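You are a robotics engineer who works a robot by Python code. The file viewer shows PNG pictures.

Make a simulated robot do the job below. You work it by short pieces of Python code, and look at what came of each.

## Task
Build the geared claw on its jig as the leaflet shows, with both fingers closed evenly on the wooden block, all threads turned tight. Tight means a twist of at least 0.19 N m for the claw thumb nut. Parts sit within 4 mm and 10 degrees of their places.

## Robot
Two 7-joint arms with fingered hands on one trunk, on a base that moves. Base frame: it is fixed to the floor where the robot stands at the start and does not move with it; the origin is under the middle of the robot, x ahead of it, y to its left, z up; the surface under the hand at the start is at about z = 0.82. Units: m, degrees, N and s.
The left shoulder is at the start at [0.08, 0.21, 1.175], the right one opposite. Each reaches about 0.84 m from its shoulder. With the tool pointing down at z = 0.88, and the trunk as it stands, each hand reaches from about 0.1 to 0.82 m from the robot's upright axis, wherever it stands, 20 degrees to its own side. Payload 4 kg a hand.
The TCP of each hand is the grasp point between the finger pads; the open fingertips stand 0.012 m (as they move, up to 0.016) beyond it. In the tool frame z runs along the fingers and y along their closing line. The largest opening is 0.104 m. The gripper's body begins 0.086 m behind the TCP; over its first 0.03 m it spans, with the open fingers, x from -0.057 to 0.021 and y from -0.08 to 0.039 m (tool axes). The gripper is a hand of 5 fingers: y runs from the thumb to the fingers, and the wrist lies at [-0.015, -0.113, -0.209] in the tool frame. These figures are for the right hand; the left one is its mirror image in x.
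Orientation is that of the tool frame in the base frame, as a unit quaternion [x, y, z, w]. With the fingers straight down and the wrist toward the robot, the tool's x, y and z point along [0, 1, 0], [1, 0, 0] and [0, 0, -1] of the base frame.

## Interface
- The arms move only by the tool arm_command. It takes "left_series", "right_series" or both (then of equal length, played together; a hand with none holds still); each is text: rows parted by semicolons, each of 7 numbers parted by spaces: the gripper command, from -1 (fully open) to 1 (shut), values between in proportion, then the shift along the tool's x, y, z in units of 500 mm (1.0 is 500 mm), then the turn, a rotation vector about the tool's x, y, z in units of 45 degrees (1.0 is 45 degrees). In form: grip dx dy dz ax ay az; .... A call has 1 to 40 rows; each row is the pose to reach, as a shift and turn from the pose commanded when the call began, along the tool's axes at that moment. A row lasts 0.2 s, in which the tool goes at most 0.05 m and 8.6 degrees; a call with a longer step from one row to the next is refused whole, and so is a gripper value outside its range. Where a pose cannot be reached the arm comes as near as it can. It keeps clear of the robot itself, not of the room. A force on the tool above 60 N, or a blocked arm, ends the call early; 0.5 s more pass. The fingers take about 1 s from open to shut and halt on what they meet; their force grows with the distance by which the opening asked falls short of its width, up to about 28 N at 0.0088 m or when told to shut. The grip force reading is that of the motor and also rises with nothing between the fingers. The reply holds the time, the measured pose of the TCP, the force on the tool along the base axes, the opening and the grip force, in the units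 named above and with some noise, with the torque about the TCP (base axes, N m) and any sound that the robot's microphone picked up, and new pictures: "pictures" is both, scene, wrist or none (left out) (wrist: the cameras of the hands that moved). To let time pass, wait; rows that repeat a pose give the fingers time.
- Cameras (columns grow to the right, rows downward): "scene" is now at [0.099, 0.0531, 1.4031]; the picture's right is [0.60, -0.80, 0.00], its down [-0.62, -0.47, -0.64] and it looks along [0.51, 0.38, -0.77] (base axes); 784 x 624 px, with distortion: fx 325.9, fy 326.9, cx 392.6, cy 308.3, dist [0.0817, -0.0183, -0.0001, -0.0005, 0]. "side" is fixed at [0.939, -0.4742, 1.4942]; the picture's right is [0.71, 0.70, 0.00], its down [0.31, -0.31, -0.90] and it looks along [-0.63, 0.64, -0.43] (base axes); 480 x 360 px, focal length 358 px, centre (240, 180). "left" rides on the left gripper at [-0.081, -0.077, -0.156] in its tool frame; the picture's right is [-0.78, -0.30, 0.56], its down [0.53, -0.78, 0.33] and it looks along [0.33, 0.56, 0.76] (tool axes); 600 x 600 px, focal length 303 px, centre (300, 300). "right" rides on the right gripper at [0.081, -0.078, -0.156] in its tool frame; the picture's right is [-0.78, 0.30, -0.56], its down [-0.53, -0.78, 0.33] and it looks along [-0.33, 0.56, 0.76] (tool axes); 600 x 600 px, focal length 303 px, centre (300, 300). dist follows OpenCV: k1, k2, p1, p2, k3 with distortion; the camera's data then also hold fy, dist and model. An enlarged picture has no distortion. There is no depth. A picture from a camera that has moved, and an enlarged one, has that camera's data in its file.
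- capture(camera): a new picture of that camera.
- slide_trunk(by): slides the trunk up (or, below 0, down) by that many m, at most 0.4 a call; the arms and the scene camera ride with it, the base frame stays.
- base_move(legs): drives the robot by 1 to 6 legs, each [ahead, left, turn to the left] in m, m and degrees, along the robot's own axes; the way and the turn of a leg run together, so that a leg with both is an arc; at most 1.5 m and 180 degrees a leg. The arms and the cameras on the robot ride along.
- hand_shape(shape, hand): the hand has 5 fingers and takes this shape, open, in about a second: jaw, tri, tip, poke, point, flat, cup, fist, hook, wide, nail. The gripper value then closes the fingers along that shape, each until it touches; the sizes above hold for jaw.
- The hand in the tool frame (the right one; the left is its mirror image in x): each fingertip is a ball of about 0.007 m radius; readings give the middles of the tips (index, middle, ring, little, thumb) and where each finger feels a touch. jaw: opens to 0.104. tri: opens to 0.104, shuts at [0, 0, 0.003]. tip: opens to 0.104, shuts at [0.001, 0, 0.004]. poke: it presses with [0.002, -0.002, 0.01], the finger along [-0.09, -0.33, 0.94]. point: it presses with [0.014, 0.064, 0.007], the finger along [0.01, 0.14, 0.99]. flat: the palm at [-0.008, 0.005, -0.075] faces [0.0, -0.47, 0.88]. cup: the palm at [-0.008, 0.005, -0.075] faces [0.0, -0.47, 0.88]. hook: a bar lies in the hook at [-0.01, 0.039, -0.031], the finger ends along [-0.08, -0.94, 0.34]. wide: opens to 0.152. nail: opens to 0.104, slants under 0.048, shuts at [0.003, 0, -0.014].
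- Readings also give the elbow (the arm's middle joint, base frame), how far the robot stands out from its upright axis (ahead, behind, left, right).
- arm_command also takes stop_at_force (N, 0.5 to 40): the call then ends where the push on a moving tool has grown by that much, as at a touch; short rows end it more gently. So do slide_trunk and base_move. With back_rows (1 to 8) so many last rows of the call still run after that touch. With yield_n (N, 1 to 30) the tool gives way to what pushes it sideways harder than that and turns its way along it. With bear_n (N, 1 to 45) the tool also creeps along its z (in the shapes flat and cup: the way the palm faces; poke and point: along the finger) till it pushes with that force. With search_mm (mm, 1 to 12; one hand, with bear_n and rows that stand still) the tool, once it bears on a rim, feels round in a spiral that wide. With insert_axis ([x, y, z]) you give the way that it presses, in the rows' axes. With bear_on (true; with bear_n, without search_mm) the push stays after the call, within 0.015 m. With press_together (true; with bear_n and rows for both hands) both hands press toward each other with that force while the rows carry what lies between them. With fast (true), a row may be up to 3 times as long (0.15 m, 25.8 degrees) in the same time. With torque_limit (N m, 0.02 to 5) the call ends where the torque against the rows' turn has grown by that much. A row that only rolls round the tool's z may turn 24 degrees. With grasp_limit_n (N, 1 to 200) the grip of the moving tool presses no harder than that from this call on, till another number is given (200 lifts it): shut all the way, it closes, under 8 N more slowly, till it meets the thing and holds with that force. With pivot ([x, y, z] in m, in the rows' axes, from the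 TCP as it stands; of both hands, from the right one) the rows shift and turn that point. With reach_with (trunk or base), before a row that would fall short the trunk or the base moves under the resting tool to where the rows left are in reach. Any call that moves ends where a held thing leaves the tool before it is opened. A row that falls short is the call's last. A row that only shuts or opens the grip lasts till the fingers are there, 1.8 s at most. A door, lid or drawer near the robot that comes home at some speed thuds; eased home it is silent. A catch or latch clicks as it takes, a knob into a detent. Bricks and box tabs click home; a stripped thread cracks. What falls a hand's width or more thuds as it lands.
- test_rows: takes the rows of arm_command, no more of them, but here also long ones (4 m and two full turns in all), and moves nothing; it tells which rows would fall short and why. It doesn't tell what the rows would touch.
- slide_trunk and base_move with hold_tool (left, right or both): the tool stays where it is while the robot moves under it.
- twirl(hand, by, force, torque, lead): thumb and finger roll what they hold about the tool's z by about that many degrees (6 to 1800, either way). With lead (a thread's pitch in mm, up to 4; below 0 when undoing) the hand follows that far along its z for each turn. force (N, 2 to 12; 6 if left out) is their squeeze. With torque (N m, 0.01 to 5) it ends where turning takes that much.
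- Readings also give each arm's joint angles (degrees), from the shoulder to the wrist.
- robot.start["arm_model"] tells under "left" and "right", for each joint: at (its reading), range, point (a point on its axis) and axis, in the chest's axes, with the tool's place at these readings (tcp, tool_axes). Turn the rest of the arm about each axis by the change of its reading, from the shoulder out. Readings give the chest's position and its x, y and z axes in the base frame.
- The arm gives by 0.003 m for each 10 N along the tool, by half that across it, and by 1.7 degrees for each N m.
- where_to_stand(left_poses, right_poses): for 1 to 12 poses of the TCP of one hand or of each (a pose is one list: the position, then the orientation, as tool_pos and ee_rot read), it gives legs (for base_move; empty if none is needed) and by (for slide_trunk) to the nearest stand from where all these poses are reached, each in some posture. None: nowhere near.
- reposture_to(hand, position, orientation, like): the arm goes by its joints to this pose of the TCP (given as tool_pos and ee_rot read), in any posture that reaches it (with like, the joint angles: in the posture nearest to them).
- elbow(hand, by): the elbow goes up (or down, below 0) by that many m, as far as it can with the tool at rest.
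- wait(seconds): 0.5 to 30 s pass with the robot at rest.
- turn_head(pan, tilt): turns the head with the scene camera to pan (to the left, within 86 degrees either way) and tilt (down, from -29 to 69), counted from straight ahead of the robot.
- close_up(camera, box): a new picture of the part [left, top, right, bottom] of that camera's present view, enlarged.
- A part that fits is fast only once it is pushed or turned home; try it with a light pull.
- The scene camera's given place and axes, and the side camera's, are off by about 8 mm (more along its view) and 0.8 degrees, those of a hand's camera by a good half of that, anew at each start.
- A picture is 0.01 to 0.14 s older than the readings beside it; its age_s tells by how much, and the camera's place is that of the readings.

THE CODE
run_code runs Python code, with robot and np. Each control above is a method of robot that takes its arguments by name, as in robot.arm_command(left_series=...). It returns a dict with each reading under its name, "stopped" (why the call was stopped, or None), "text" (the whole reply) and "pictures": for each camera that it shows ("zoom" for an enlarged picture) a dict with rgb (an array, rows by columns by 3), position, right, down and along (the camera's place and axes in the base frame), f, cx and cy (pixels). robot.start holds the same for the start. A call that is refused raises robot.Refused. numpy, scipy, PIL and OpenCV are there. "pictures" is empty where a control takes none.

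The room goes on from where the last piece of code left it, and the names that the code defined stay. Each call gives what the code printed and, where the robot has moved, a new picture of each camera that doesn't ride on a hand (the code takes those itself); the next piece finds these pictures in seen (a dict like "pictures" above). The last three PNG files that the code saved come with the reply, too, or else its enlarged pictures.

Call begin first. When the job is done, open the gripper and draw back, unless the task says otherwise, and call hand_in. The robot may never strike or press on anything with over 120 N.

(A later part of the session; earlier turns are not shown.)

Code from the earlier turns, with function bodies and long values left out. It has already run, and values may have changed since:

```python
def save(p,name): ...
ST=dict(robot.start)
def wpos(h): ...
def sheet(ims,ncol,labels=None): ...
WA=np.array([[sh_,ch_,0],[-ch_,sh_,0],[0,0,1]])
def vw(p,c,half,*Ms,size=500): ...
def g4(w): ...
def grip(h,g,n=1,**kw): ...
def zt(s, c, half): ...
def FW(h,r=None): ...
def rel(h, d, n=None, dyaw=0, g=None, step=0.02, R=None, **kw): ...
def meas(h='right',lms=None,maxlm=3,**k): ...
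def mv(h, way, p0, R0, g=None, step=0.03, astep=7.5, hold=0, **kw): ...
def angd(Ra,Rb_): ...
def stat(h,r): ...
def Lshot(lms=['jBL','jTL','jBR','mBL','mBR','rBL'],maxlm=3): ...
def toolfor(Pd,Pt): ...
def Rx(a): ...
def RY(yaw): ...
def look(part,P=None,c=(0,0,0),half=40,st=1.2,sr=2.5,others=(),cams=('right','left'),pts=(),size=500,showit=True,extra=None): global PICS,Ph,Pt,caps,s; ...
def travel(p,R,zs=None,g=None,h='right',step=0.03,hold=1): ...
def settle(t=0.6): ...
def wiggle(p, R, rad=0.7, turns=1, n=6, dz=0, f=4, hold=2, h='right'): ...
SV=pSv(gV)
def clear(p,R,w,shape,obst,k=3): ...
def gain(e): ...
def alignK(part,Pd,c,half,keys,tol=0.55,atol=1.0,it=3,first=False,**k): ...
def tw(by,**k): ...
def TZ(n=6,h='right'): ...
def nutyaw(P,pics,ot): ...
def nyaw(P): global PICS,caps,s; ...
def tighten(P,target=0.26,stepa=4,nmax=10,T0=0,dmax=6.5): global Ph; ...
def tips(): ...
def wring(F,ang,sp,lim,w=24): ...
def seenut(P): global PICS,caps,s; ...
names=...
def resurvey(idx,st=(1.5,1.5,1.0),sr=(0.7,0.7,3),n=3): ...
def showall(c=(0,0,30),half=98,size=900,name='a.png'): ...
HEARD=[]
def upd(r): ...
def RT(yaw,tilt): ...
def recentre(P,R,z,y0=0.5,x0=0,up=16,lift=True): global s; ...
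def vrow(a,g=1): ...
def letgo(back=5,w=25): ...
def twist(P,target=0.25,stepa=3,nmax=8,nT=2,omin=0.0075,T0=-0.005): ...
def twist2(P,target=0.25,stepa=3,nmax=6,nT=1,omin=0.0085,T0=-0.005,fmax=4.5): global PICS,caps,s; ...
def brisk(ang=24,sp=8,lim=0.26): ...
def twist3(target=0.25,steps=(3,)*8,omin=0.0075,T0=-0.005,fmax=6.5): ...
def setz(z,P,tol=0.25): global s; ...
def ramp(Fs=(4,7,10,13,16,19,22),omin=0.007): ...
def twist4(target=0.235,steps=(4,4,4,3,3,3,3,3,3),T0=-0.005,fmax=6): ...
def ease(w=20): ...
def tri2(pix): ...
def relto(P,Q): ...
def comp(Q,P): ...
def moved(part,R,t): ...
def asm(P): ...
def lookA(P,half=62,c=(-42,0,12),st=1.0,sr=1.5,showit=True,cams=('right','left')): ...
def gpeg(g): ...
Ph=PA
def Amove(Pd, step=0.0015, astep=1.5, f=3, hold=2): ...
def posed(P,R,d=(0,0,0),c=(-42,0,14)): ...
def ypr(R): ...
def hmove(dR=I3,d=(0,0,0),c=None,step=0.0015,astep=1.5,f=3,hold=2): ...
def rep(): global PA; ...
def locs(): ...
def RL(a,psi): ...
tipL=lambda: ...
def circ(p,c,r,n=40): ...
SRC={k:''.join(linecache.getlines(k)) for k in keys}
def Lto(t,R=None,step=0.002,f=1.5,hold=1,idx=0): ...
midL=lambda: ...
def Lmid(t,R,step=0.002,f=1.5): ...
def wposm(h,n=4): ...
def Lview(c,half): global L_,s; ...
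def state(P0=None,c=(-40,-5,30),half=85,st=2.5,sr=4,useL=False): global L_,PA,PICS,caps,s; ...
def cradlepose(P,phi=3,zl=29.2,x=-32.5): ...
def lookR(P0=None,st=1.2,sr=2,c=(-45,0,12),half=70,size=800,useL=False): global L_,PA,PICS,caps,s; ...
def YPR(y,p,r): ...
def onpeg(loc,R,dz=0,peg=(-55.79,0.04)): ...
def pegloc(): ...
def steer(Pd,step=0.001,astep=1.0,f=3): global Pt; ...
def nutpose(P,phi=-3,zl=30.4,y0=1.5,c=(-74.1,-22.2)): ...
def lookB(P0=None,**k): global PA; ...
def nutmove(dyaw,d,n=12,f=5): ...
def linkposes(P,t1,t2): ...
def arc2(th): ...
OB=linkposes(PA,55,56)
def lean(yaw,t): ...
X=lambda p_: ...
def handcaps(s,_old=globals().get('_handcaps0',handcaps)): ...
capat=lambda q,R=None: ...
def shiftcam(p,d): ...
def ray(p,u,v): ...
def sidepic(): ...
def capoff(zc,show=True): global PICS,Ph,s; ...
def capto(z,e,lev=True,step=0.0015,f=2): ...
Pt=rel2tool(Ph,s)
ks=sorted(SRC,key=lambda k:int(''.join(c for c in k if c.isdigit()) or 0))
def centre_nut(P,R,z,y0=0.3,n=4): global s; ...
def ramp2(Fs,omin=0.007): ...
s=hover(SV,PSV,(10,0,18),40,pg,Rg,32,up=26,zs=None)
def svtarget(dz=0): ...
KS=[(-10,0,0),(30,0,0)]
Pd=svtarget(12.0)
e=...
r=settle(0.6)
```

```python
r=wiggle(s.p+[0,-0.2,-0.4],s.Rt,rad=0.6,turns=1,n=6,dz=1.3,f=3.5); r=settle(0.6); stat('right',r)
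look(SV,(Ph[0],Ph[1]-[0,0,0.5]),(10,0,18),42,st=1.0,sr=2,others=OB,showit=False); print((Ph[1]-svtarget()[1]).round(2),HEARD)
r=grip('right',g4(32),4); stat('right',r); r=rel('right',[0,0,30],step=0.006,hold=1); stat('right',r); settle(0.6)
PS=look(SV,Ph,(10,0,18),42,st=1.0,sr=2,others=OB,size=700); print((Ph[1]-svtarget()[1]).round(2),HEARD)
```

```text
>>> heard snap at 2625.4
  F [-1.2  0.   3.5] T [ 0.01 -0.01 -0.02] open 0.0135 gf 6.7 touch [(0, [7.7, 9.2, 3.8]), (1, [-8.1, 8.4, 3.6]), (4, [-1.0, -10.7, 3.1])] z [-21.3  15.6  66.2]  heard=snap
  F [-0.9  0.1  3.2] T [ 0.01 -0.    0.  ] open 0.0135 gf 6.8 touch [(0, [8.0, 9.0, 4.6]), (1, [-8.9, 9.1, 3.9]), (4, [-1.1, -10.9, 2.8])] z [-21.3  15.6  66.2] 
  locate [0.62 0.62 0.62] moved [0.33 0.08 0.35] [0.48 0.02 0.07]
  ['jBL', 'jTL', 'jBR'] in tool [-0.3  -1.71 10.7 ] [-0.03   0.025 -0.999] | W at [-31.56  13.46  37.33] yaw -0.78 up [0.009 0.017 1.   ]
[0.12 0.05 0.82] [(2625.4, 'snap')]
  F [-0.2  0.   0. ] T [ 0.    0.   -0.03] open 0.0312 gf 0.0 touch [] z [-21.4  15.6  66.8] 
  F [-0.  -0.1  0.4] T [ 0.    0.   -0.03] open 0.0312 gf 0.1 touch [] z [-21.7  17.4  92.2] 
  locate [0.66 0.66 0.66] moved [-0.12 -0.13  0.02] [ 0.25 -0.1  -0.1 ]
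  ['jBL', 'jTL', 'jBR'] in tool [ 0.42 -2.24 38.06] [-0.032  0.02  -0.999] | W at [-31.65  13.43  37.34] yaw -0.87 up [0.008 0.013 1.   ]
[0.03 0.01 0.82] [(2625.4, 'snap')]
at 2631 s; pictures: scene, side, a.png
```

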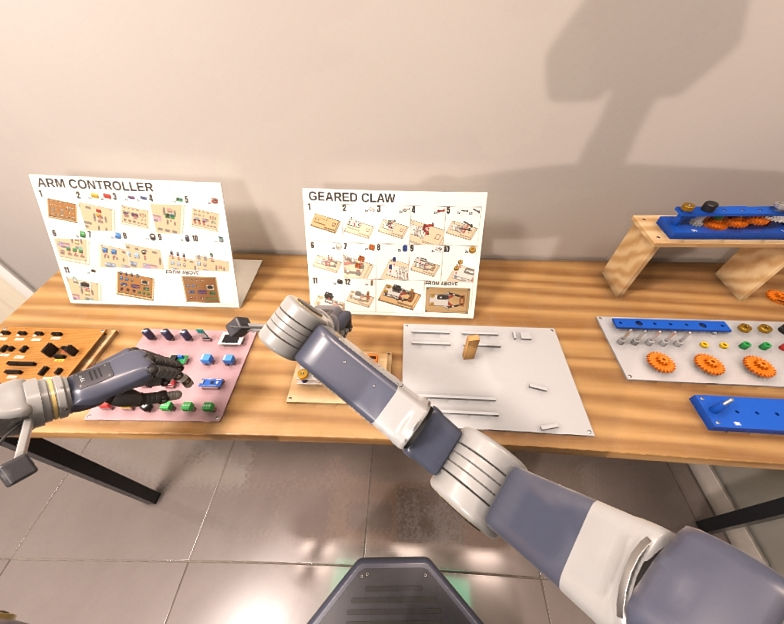

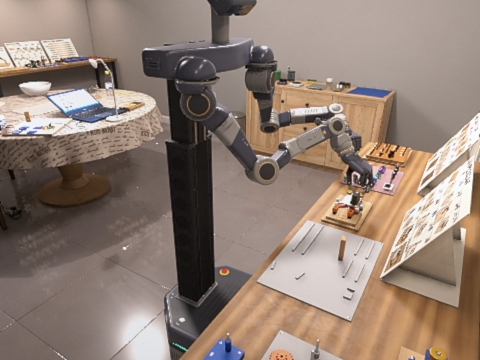

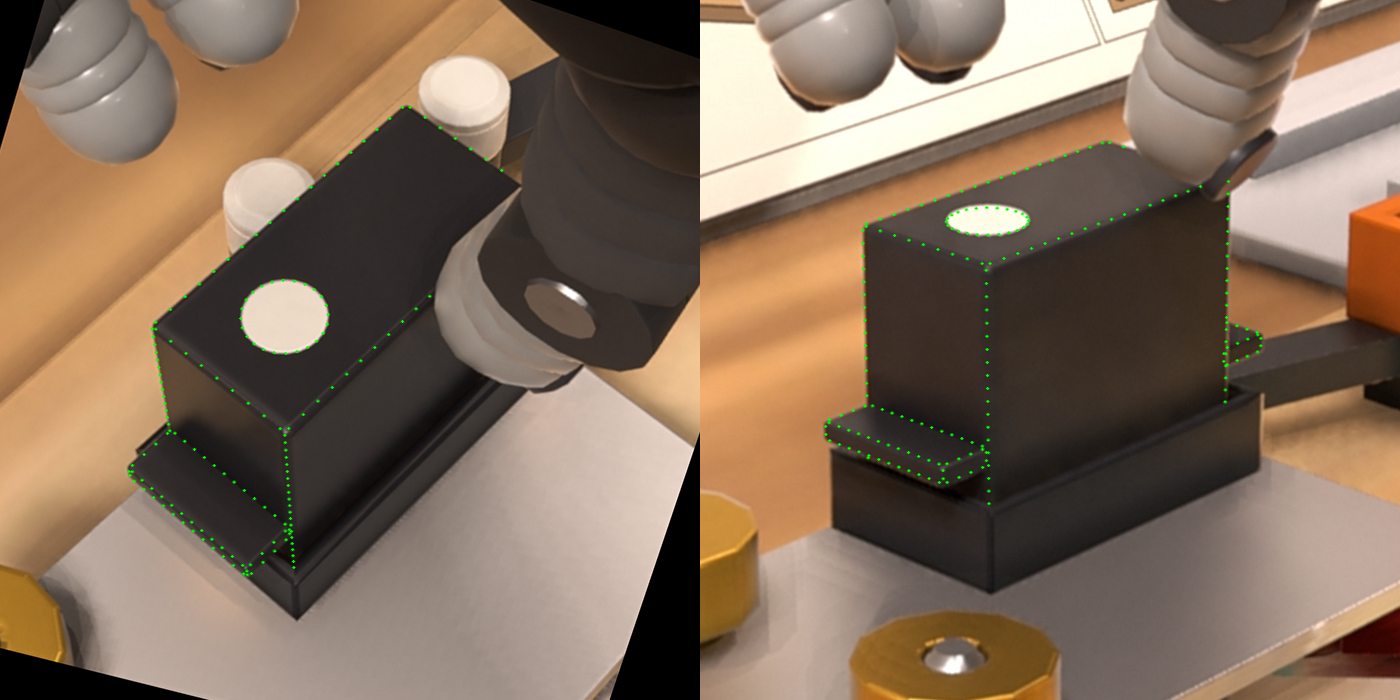

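```python
PS=Ph
if len(OB)==18: OB.append((SV,PS)); names.append('servo')
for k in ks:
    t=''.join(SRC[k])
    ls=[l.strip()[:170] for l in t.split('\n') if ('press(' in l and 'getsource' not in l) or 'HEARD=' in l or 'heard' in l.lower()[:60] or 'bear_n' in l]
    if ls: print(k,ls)
print(r['text'])
```

```text
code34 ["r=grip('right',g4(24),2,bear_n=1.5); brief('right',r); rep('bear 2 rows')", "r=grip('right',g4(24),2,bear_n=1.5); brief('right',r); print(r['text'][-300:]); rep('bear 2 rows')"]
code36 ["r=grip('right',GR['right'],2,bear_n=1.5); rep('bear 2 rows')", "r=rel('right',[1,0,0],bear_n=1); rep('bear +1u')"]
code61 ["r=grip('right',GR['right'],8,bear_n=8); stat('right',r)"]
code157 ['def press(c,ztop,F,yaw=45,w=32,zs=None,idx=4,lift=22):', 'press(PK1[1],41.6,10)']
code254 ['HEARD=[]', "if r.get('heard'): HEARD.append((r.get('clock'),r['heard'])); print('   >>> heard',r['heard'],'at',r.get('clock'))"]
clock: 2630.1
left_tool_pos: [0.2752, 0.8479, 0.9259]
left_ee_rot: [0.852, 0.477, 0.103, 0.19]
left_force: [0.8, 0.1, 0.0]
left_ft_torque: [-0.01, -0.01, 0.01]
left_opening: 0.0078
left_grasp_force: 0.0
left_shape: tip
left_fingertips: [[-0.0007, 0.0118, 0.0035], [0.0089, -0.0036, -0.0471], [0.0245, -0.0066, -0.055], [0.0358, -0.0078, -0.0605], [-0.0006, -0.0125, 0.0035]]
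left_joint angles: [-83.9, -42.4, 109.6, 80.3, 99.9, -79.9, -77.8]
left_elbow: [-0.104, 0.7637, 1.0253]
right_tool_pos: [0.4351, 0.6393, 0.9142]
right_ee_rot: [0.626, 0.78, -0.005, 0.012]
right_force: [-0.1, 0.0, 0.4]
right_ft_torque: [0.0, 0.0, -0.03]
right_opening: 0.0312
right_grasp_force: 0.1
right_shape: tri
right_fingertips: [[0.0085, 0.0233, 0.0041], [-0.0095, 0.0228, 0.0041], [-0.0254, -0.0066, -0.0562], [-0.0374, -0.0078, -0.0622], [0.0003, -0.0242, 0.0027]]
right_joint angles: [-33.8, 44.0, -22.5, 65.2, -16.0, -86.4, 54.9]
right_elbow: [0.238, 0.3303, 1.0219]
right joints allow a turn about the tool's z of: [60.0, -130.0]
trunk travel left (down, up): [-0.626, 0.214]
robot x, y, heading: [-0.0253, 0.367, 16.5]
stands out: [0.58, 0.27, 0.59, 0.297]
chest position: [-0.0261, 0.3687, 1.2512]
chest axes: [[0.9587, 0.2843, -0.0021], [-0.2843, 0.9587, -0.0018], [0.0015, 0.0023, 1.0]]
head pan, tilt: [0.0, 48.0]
at 2631 s; pictures: none, as the robot has not moved
```

```python
r=rel('right',[0,0,15],step=0.008,hold=1); travel([45,-5,112],RY(10)); settle(0.6)
s=meas(); L=Lshot(); caps=handcaps(s); PICS=[zt(s,[20,-5,32],80),zt(L,[20,-5,32],80)]
resurvey([7,8,9,10,11,12,18],n=2); showall(c=(20,-5,35),half=78,size=750)
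print(tips())
def presspose(c,ztop,yaw,which,ty,tilt=6):
    # ty: y of the pressing tip in the tool frame; the other side is raised by the tilt
    R=RY(yaw)@Rx(tilt); 
    if (R@np.array([0,-np.sign(ty),0]))[2]<0: R=RY(yaw)@Rx(-tilt)
    b=np.array([0,ty,3.0 if which=='thumb' else 4.0]); return np.r_[c[:2],ztop+7.5]-R@b,R
def allbut(*idx): return {names[i]:OB[i] for i in range(len(OB)) if i not in idx}
for k in (9,7):
    c=OB[k][1][1]
    for yaw in (-40,-20,0,20,40,60):
        p,R=presspose(c,c[2]+9.5,yaw,'thumb',-24.2); print(names[k],yaw,clear(p,R,31,'tri',allbut(k)))
```

```text
right t=2633 W [ 44.4  -5.7 109.4] yaw 9.9 z [ 0.003  0.003 -1.   ] F [ 0.1 -0.5  0.1] T [-0.01 -0.03 -0.02] open 0.031 gf 0.0 | stop: None
  cap1 at [26.4  34.63 33.38] yaw -3.59 up [-0.031 -0.028  0.999] moved [ 0.3 -0.2  0.5] 0.55
  cap2 at [-3.75 42.54 32.76] yaw -2.50 up [-0.011  0.013  1.   ] moved [-0.1 -0.4  0.3] 0.54
  cap3 at [ 23.38 -40.06  32.5 ] yaw -0.22 up [-0.027 -0.     1.   ] moved [-0.1 -0.1  0.3] 0.49
  cap4 at [ -6.64 -46.08  32.37] yaw -1.15 up [-0.027 -0.007  1.   ] moved [-0.  -0.   0.3] 0.50
  pad1 at [67.43 22.66 31.9 ] yaw -1.96 up [-0.005 -0.007  1.   ] moved [ 0.1 -0.2  0. ] 0.57
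  pad2 at [ 65.28 -31.15  31.89] yaw -1.47 up [-0.008 -0.006  1.   ] moved [-0. -0. -0.] 0.64
 servo at [-31.27  13.97  37.08] yaw -0.28 up [ 0.004 -0.008  1.   ] moved [ 0.4  0.5 -0.3] 0.56
[[8.5, 23.3, 4.1], [-9.5, 22.8, 4.1], [0.3, -24.2, 2.7]]
cap3 -40 [('link2', 1.7), ('pad1', 4.8), ('pad2', 6.8)]
cap3 -20 [('link2', 1.7), ('pad1', 3.9), ('fin1', 8.2)]
cap3 0 [('link2', 1.7), ('servo', 2.1), ('top', 6.5)]
cap3 20 [('servo', -10.7), ('top', -1.4), ('link2', 1.7)]
cap3 40 [('servo', -11.9), ('top', -1.4), ('link2', 1.7)]
cap3 60 [('servo', 0.1), ('link2', 1.7), ('top', 1.8)]
cap1 -40 [('link1', 2.8), ('servo', 5.4), ('fin1', 8.8)]
cap1 -20 [('link1', 2.5), ('servo', 6.9), ('fin1', 8.8)]
cap1 0 [('link1', 2.5), ('fin1', 8.8), ('servo', 10.9)]
cap1 20 [('link1', 2.5), ('fin1', 8.8), ('servo', 12.5)]
cap1 40 [('link1', 2.5), ('cap2', 8.6), ('fin1', 8.8)]
cap1 60 [('link1', 2.5), ('cap2', 4.5), ('fin1', 8.8)]
at 2633 s; pictures: scene, side, a.png
```

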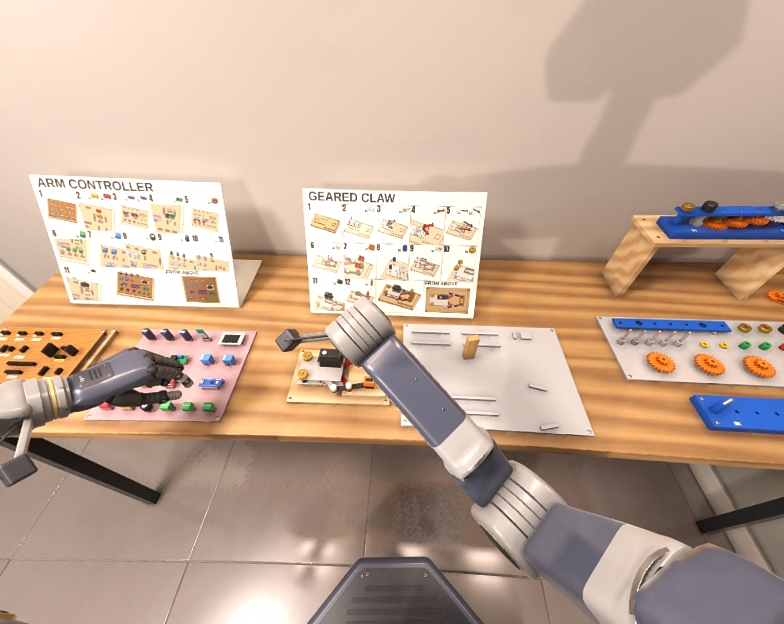

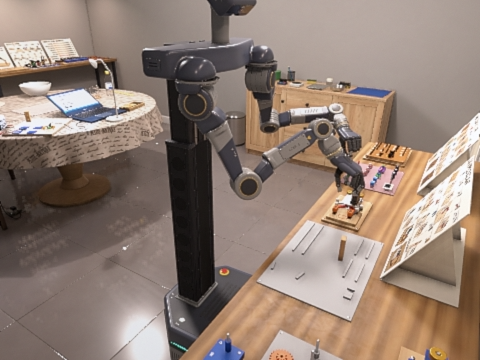

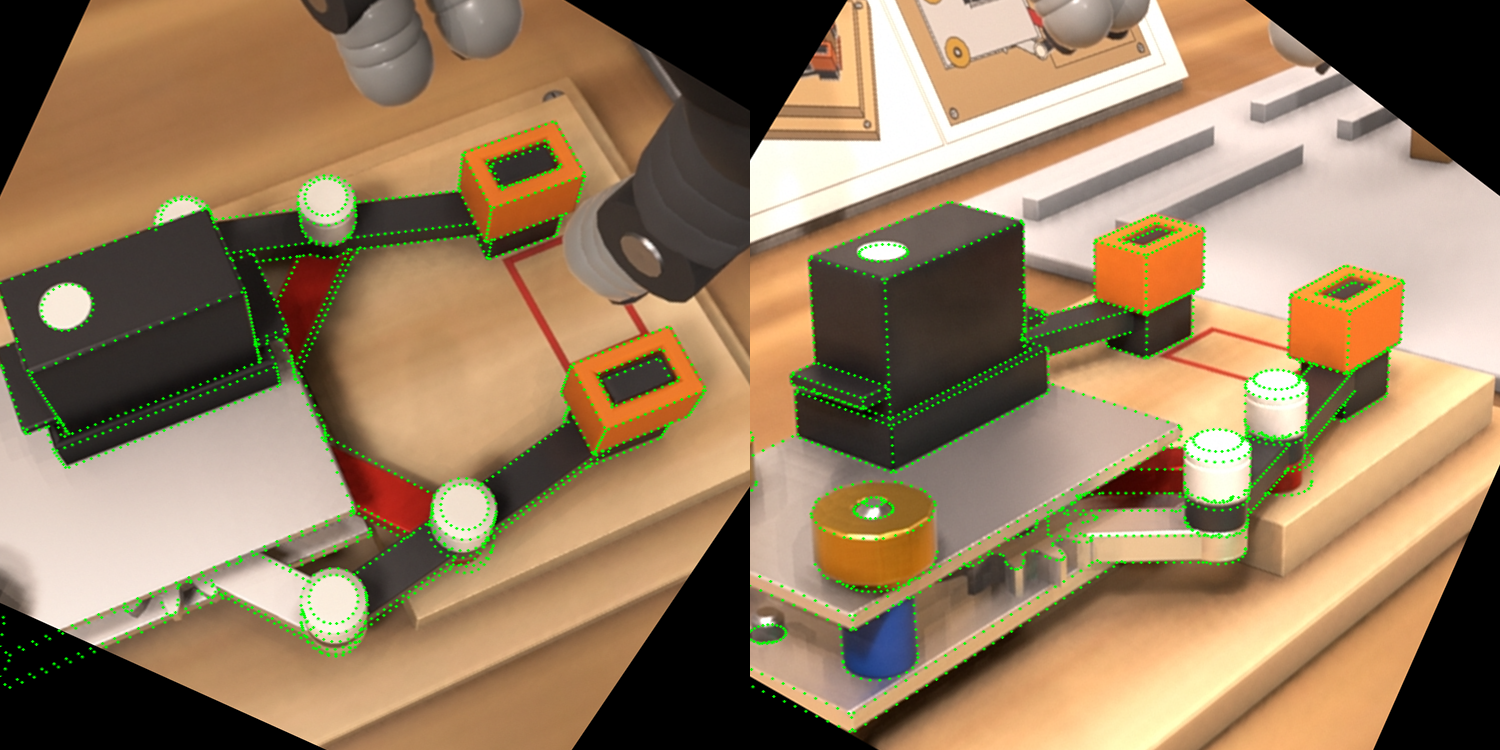

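```python
def approach(p,R,zs=100,w=31):
    global s
    travel(p+[0,0,14],R,zs=zs,g=g4(w)); settle(0.5); s=meas()
    for dz in (7,3.5):
        r=mv('right',[(np.r_[s.p[:2]-gain(s.p-p),s.p[2]-1],R),(np.r_[s.p[:2]-gain(s.p-p),p[2]+dz],R)],s.p,s.Rt,step=0.002,hold=1,stop_at_force=2.5); settle(0.5); s=meas(); print('   at',(s.p-p).round(2),[o[0] for o in s.ob],r['stopped'] or '')
def pushdown(Fs=(4,6,6),c=None,half=30,maxd=(7,4,4)):
    global s
    n0=len(HEARD); ims=[]
    for F,d in zip(Fs,maxd):
        r=rel('right',[0,0,-d],step=0.0006,hold=1,stop_at_force=F); stat('right',r); r=settle(0.6); stat('right',r)
        f=FW('right',r)
        if c is not None: ims.append(vw(zt(Lshot(),c,half+3),c,half,size=500))
        if len(HEARD)>n0 or np.linalg.norm(f[:2])>5 or f[2]>18: break
    if ims: save(np.hstack(ims),'b.png')
    return r
c=OB[9][1][1]; p,R=presspose(c,c[2]+9.5,-12,'thumb',-24.2); print(clear(p,R,31,'tri',allbut(9,4)))
approach(p,R)
s=meas(); cc=c+[0,0,8]; save(sheet([vw(zt(S_,cc,28),cc,26,size=500) for S_ in (s,Lshot())],2),'a.png')
```

```text
[('pad1', 6.2), ('fin2', 8.2), ('cap1', 9.2)]
right t=2636 W [ 30.2 -18.4  67.9] yaw -11.9 z [ 0.031  0.1   -0.994] F [ 0.2 -0.6 -0.8] T [-0.   -0.01  0.01] open 0.031 gf 0.0 | stop: None
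   at [0.46 0.1  7.25] ['jTL', 'rTL', 'mBL'] 
   at [-0.51  0.04  4.14] ['jTL', 'rTL', 'mBL']
at 2640 s; pictures: scene, side, a.png
```

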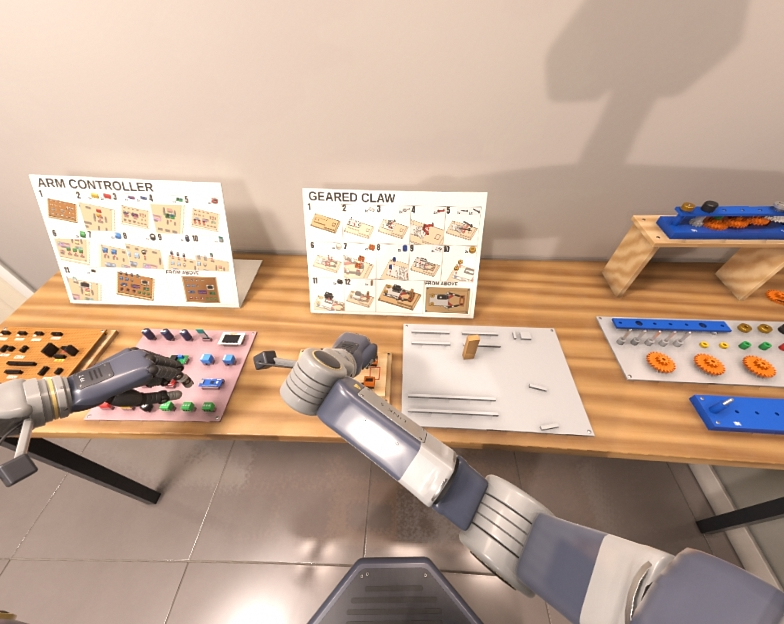

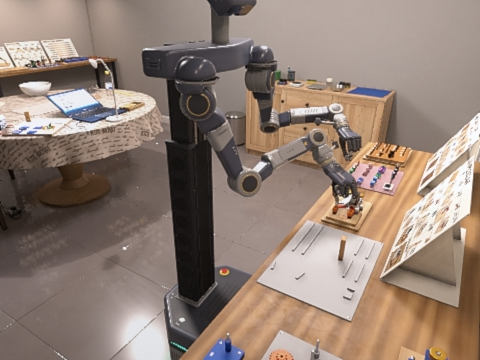

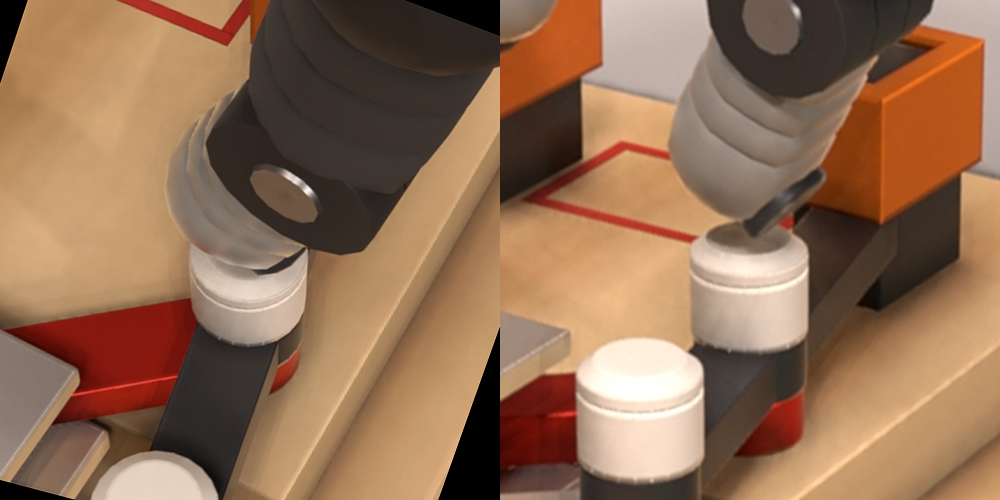

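```python
r=pushdown((4,6,5),cc,26); print(HEARD)
r=rel('right',[0,0,16],step=0.004,hold=1); stat('right',r); settle(0.5)
s=meas(); L=Lshot(); caps=handcaps(s); PICS=[zt(s,cc,40),zt(L,cc,40)]; resurvey([9,10],n=2); save(sheet([vw(p_,cc,36,size=500) for p_ in PICS],2),'a.png'); print(HEARD)
```

```text
F [-0.4 -0.6  1. ] T [-0.01  0.   -0.01] open 0.0311 gf 0.0 touch [(4, [2.4, -27.2, 12.3])] z [ 27.8 -16.5  57.9] stopped in row 9 (right hand): the force on the tool changed by as much as was asked; the commanded pose now lies on the row's line, as far along as the tool got
  F [-0.2 -0.3  1.3] T [-0.08  0.01 -0.01] open 0.0312 gf 0.0 touch [(4, [2.9, -27.2, 11.5])] z [ 27.9 -16.7  57.7] 
  F [0.3 0.1 1.3] T [-0.02 -0.04 -0.01] open 0.0316 gf 0.0 touch [(4, [3.3, -27.0, 11.9])] z [ 28.2 -15.3  56.3] stopped in row 8 (right hand): the force on the tool changed by as much as was asked; the commanded pose now lies on the row's line, as far along as the tool got
  F [ 0.3 -0.1  0. ] T [ 0.02 -0.01  0.01] open 0.0316 gf 0.0 touch [] z [ 28.2 -15.2  56.3] 
  F [ 0.8 -0.2  1. ] T [-0.06  0.01 -0.02] open 0.0303 gf 0.2 touch [(4, [2.9, -27.1, 11.8])] z [ 27.8 -15.2  56.8] stopped in row 7 (right hand): the force on the tool changed by as much as was asked; the commanded pose now lies on the row's line, as far along as the tool got
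  F [0.1 0.1 1.8] T [-0.08  0.01  0.01] open 0.0303 gf 0.0 touch [(4, [3.8, -26.8, 12.2])] z [ 28.  -15.3  56.7] 
[(2625.4, 'snap')]
   >>> heard snap at 2649.3
  F [0.3 0.4 0.5] T [0.01 0.03 0.  ] open 0.0302 gf 0.0 touch [] z [ 27.7 -15.8  73. ]  heard=snap
  cap3 at [ 23.49 -39.51  32.35] yaw -0.30 up [-0.03  -0.009  1.   ] moved [ 0.1  0.5 -0.1] 0.61
  cap4 at [ -6.55 -45.35  32.23] yaw -0.83 up [-0.032 -0.012  0.999] moved [ 0.1  0.7 -0.1] 0.58
[(2625.4, 'snap'), (2649.3, 'snap')]
at 2650 s; pictures: scene, side, b.png, a.png
```

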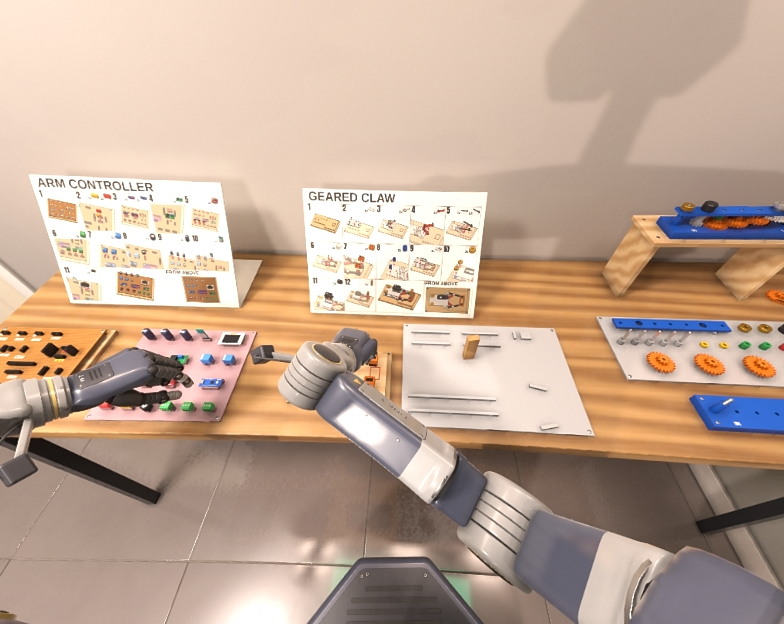

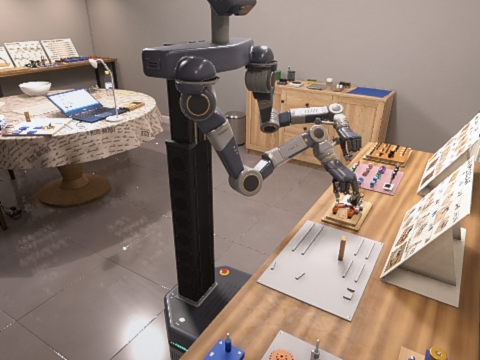

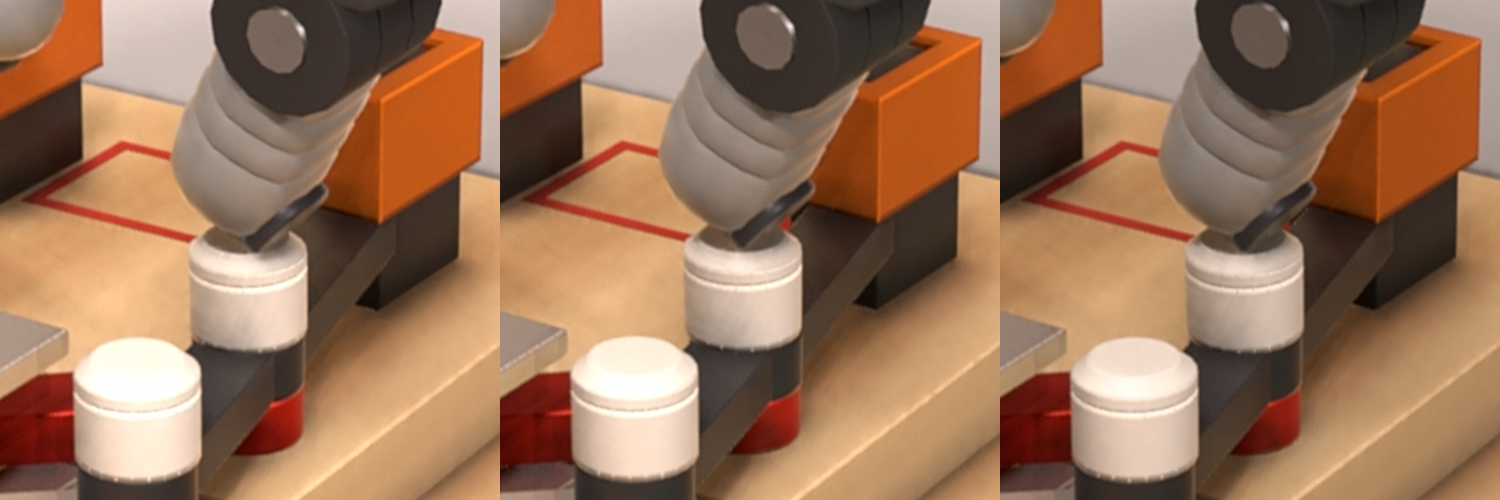

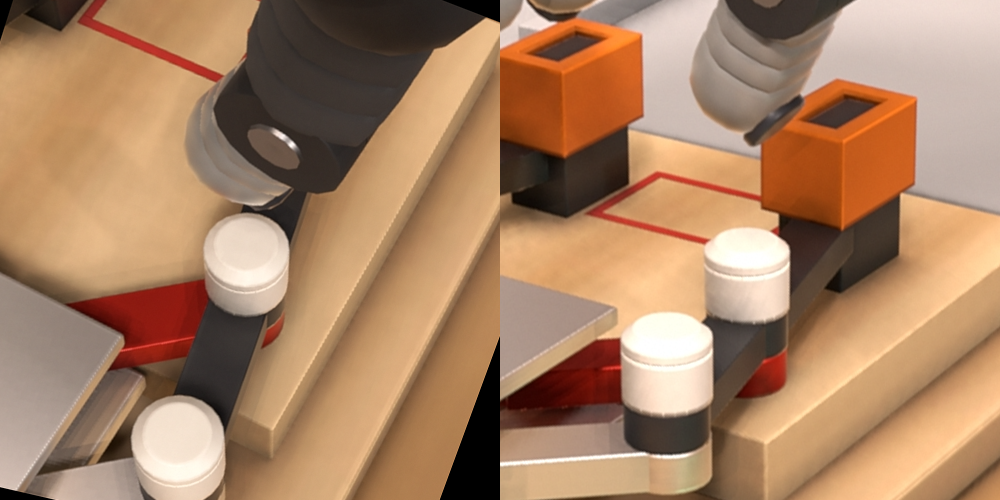

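```python
def push2(Fmax=12,c=None,half=26,step=0.7,nmax=9,touch=7,after=0,want=1):
    n0=len(HEARD); ims=[]
    r=rel('right',[0,0,-touch],step=0.0006,hold=1,stop_at_force=2); stat('right',r)
    for i in range(nmax):
        r=rel('right',[0,0,-step],n=1,hold=3); f=FW('right',r); print('   push',i,f.round(1),(np.array(ST['right_ft_torque'])@WA).round(2),wpos('right').round(1),[j for j,t in enumerate(r.get('right_touch') or []) if t])
        if f[2]>Fmax or np.linalg.norm(f[:2])>max(4,0.45*f[2]) or (len(HEARD)>=n0+want and f[2]>after): break
    r=settle(1.5); stat('right',r)
    if c is not None: save(vw(zt(Lshot(),c,half+3),c,half,size=500),'b.png')
    return r
def liftoff(up=18):
    r=rel('right',[0,0,4],step=0.0015); r=rel('right',[0,0,up-4],step=0.005,hold=1); r=settle(0.6); print(HEARD[-3:])
c=OB[7][1][1]; p,R=presspose(c,c[2]+9.5+2,12,'thumb',-25.5); print(clear(p,R,31,'tri',allbut(7,3)))
approach(p,R,zs=100); cc=c+[0,0,8]
r=push2(10,cc); liftoff()
s=meas(); L=Lshot(); caps=handcaps(s); PICS=[zt(s,cc,40),zt(L,cc,40)]; resurvey([7],n=2); save(sheet([vw(p_,cc,36,size=500) for p_ in PICS],2),'a.png')
```

```text
[('fin1', 11.0), ('servo', 12.3), ('top', 12.6)]
right t=2653 W [20.4 59.5 73.6] yaw 11.8 z [-0.025  0.101 -0.995] F [-0.4 -0.3  0.4] T [ 0.03 -0.01 -0.03] open 0.0302 gf 0.0 | stop: None
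   at [-1.06 -0.12  6.84] ['rBL', 'jTL', 'rBR'] 
   at [-1.23 -0.58  3.39] ['rBL', 'jTL', 'rBR'] 
  F [ 0.7 -0.2  0.3] T [ 0.04 -0.01  0.01] open 0.0303 gf 0.2 touch [] z [20.2 58.  57.3] stopped in row 11 (right hand): the force on the tool changed by as much as was asked; the commanded pose now lies on the row's line, as far along as the tool got
   push 0 [-0.3 -0.1  1.5] [-0.05  0.03  0.02] [19.9 57.8 57.1] [4]
   push 1 [-0.6 -0.4  3. ] [-0.08 -0.   -0.02] [20.6 59.  56.5] [4]
   push 2 [-0.1 -1.   3.4] [-0.09  0.   -0.01] [20.5 58.9 56.5] [4]
   push 3 [-0.4 -0.5  5.6] [-0.14  0.01  0.01] [20.2 58.8 56.3] [4]
   push 4 [ 0.4 -0.9  6.7] [-0.2  -0.    0.02] [20.2 58.8 56.8] [4]
   push 5 [ 0.8 -1.1  7. ] [-0.16 -0.03  0.03] [20.1 59.  56.5] [4]
   push 6 [ 1.2 -0.5  8. ] [-0.25 -0.03  0.03] [20.2 58.8 56.5] [4]
   push 7 [ 1.1 -0.4  8.5] [-0.19  0.01 -0.01] [20.2 58.7 56.4] [4]
   push 8 [ 0.4 -0.8  9.8] [-0.25 -0.02  0.  ] [20.7 59.1 56.4] [4]
  F [ 0.2 -0.4 10.1] T [-0.24 -0.07  0.01] open 0.031 gf 0.0 touch [(4, [2.8, -26.6, 12.4])] z [20.5 59.3 56.7] 
[(2625.4, 'snap'), (2649.3, 'snap')]
  cap1 at [26.6  34.77 33.26] yaw -3.62 up [-0.029 -0.025  0.999] moved [ 0.2  0.1 -0.1] 0.61
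at 2672 s; pictures: scene, side, b.png, a.png
```

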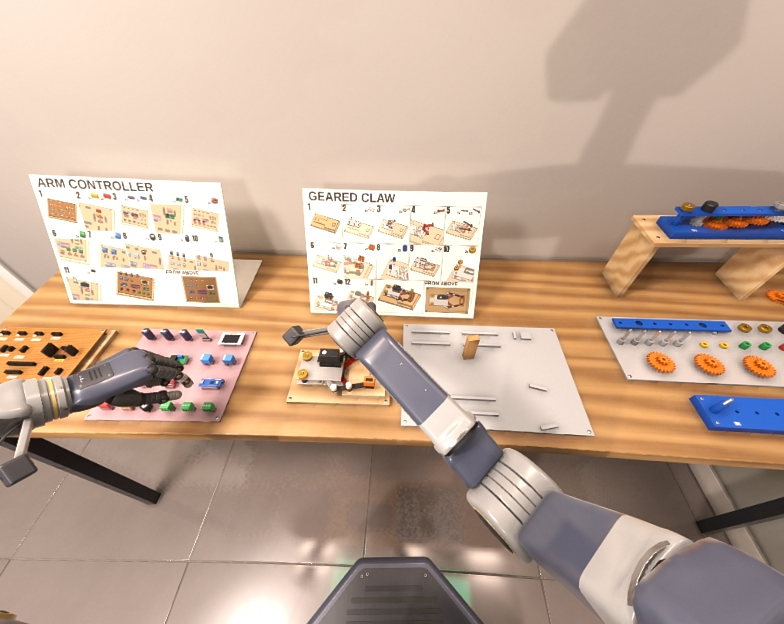

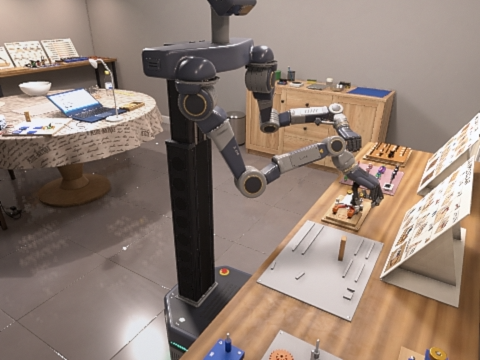

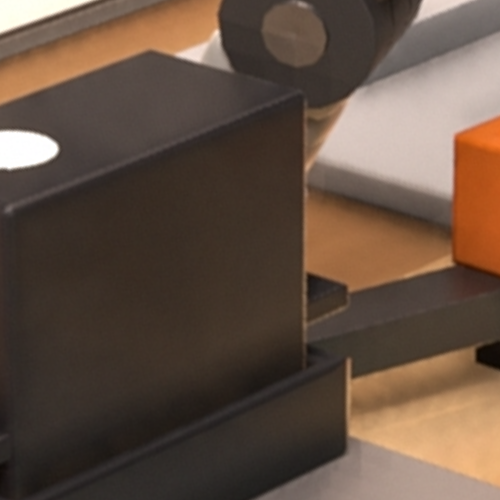

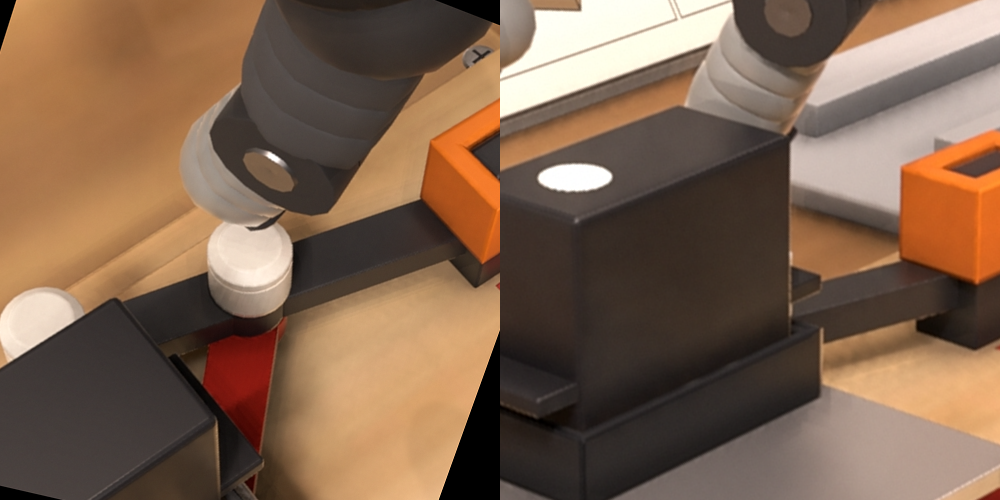

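```python
c=OB[11][1][1]; p,R=presspose(c,c[2]+14.35+2,-2,'fingers',26); print(clear(p,R,31,'tri',allbut(11,5)))
approach(p,R,zs=100); cc=c+[0,0,12]
s=meas(); save(sheet([vw(zt(S_,cc,30),cc,28,size=500) for S_ in (s,Lshot())],2),'c.png')
r=push2(10,cc,after=5); liftoff()
s=meas(); L=Lshot(); caps=handcaps(s); PICS=[zt(s,cc,40),zt(L,cc,40)]; resurvey([11],n=2); save(sheet([vw(p_,cc,36,size=500) for p_ in PICS],2),'a.png')
```

```text
[('pad2', 6.3), ('fin2', 7.5), ('link1', 18.8)]
right t=2675 W [66.  -3.  78.2] yaw -2.2 z [ 0.001 -0.104 -0.995] F [ 0.4 -0.1 -0.1] T [-0.02  0.01 -0.02] open 0.0311 gf 0.1 | stop: None
   at [ 1.16 -0.33  6.  ] ['rTL', 'rTR', 'jTL'] 
   at [ 0.47 -0.19  3.5 ] ['rTL', 'rTR', 'jTL'] 
   >>> heard snap at 2682.0
  F [0.2 0.6 0.6] T [-0.    0.03 -0.01] open 0.0313 gf 0.1 touch [(1, [-11.3, 20.9, 12.4])] z [65.8 -2.  61.8] stopped in row 12 (right hand): the force on the tool changed by as much as was asked; the commanded pose now lies on the row's line, as far along as the tool got heard=snap
   push 0 [-0.2 -0.1  1.2] [0.05 0.04 0.03] [65.7 -2.  61.6] [0]
   push 1 [0.  0.3 3.3] [0.07 0.03 0.01] [65.5 -1.5 61.7] [0]
   push 2 [0.8 0.2 4.1] [ 0.09 -0.03 -0.04] [66.4 -2.4 60.1] [0, 1]
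   push 3 [ 0.2 -0.3  4.8] [ 0.1   0.06 -0.04] [66.3 -2.  60.2] [0, 1]
   push 4 [-0.2  0.1  6.6] [0.12 0.07 0.02] [66.2 -1.8 60.2] [0]
  F [-0.1 -0.4  6. ] T [0.14 0.05 0.02] open 0.0316 gf 0.0 touch [(0, [9.0, 23.9, 12.2]), (1, [-11.0, 20.1, 12.6])] z [66.2 -2.2 60. ] 
[(2625.4, 'snap'), (2649.3, 'snap'), (2682.0, 'snap')]
  pad1 at [67.65 22.82 32.05] yaw -1.65 up [-0.01  -0.009  1.   ] moved [0.2 0.2 0.1] 0.67
at 2691 s; pictures: scene, side, c.png, b.png, a.png
```

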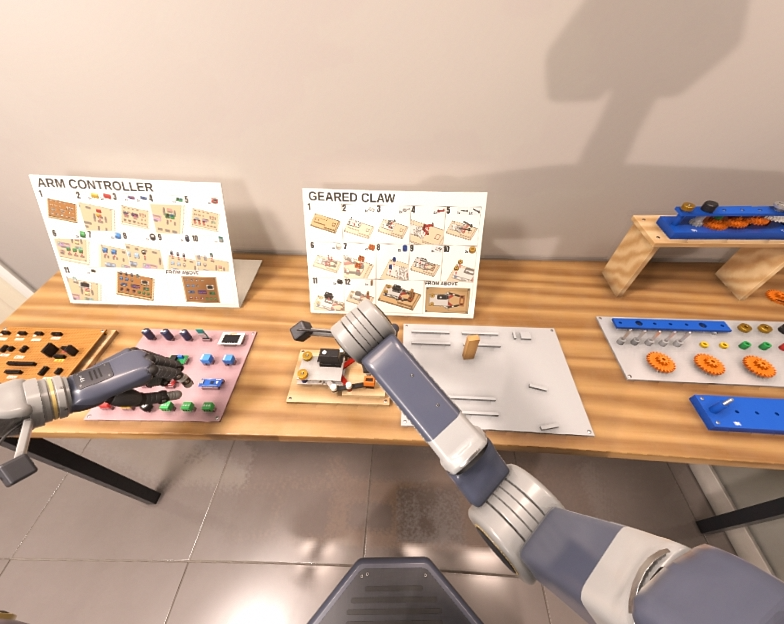

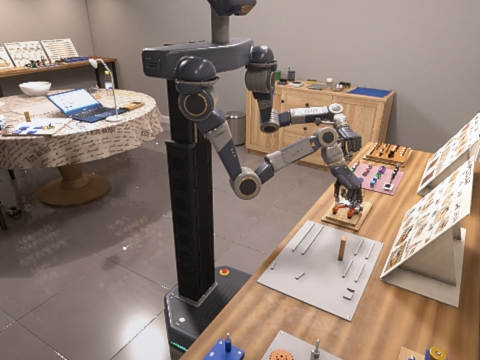

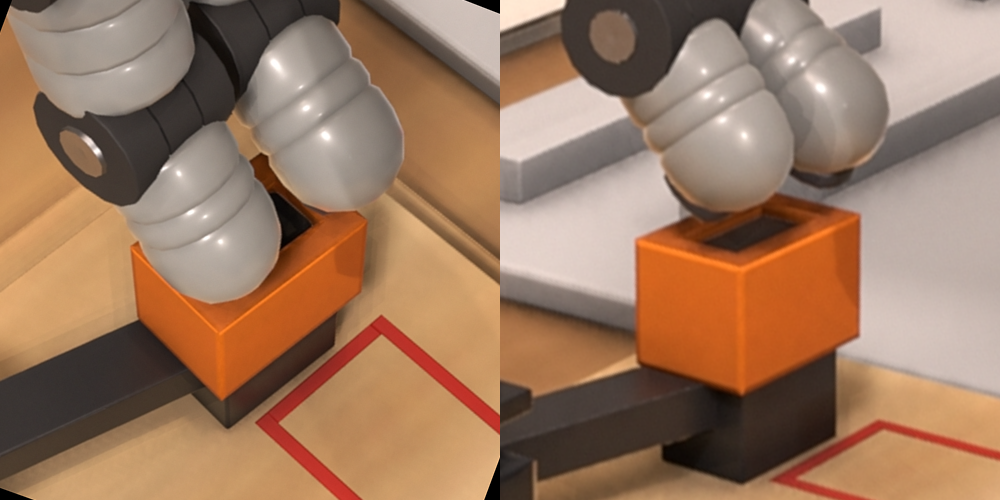

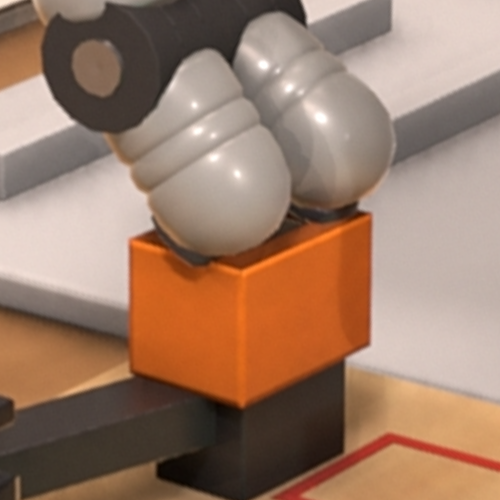

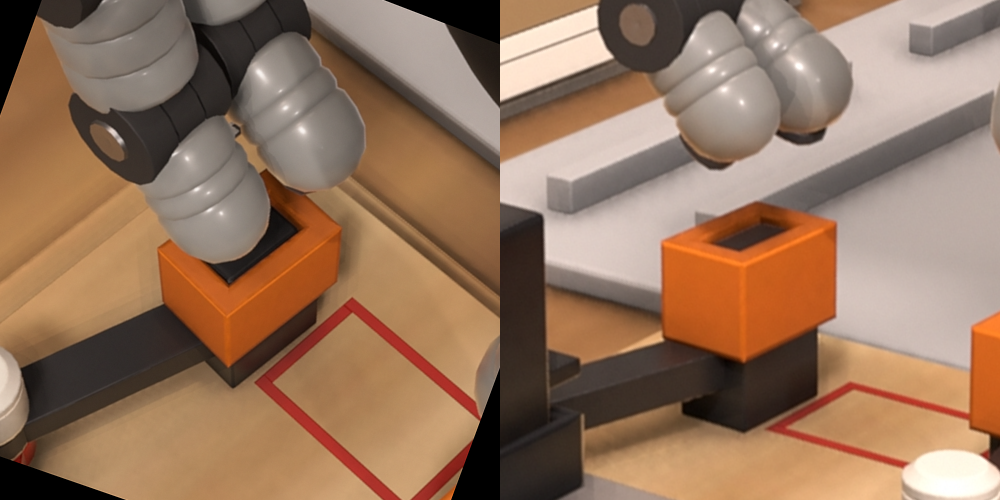

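```python
c=OB[12][1][1]; p,R=presspose(c,c[2]+14.35+2,-2,'fingers',24); print(clear(p,R,31,'tri',allbut(12,6)))
approach(p,R,zs=85); cc=c+[0,0,12]
r=push2(9,cc,after=4); liftoff()
s=meas(); L=Lshot(); caps=handcaps(s); PICS=[zt(s,cc,40),zt(L,cc,40)]; resurvey([12],n=2); save(sheet([vw(p_,cc,36,size=500) for p_ in PICS],2),'a.png')
```

```text
[('cap3', 20.0), ('link2', 22.6), ('pad1', 24.8)]
right t=2694 W [ 64.2 -54.1  78. ] yaw -2.0 z [-0.005 -0.102 -0.995] F [0.8 0.4 0. ] T [0.02 0.03 0.01] open 0.0316 gf 0.1 | stop: None
   at [-0.49  0.39  7.97] ['jBL', 'rTL', 'jTL'] 
   at [ 0.67 -0.36  3.06] ['jBL', 'rTL'] 
   >>> heard snap at 2700.2
  F [-0.1  0.8  0.4] T [-0.    0.04  0.01] open 0.0307 gf 0.1 touch [(0, [10.2, 22.9, 11.7])] z [ 65.  -53.9  61.3] stopped in row 11 (right hand): the force on the tool changed by as much as was asked; the commanded pose now lies on the row's line, as far along as the tool got heard=snap
   push 0 [-0.1  0.7  2.5] [0.04 0.01 0.01] [ 66.2 -54.1  60.4] [0, 1]
   push 1 [-0.2 -0.1  4.7] [0.12 0.03 0.01] [ 64.8 -53.   61.6] [0]
  F [0.3 0.3 4.5] T [ 0.1   0.03 -0.02] open 0.0317 gf 0.1 touch [(0, [9.0, 22.7, 12.2])] z [ 64.9 -53.2  61.7] 
[(2649.3, 'snap'), (2682.0, 'snap'), (2700.2, 'snap')]
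  pad2 at [ 65.46 -30.85  32.06] yaw -2.06 up [-0.01  -0.009  1.   ] moved [0.2 0.3 0.2] 0.69
at 2707 s; pictures: scene, side, b.png, a.png
```

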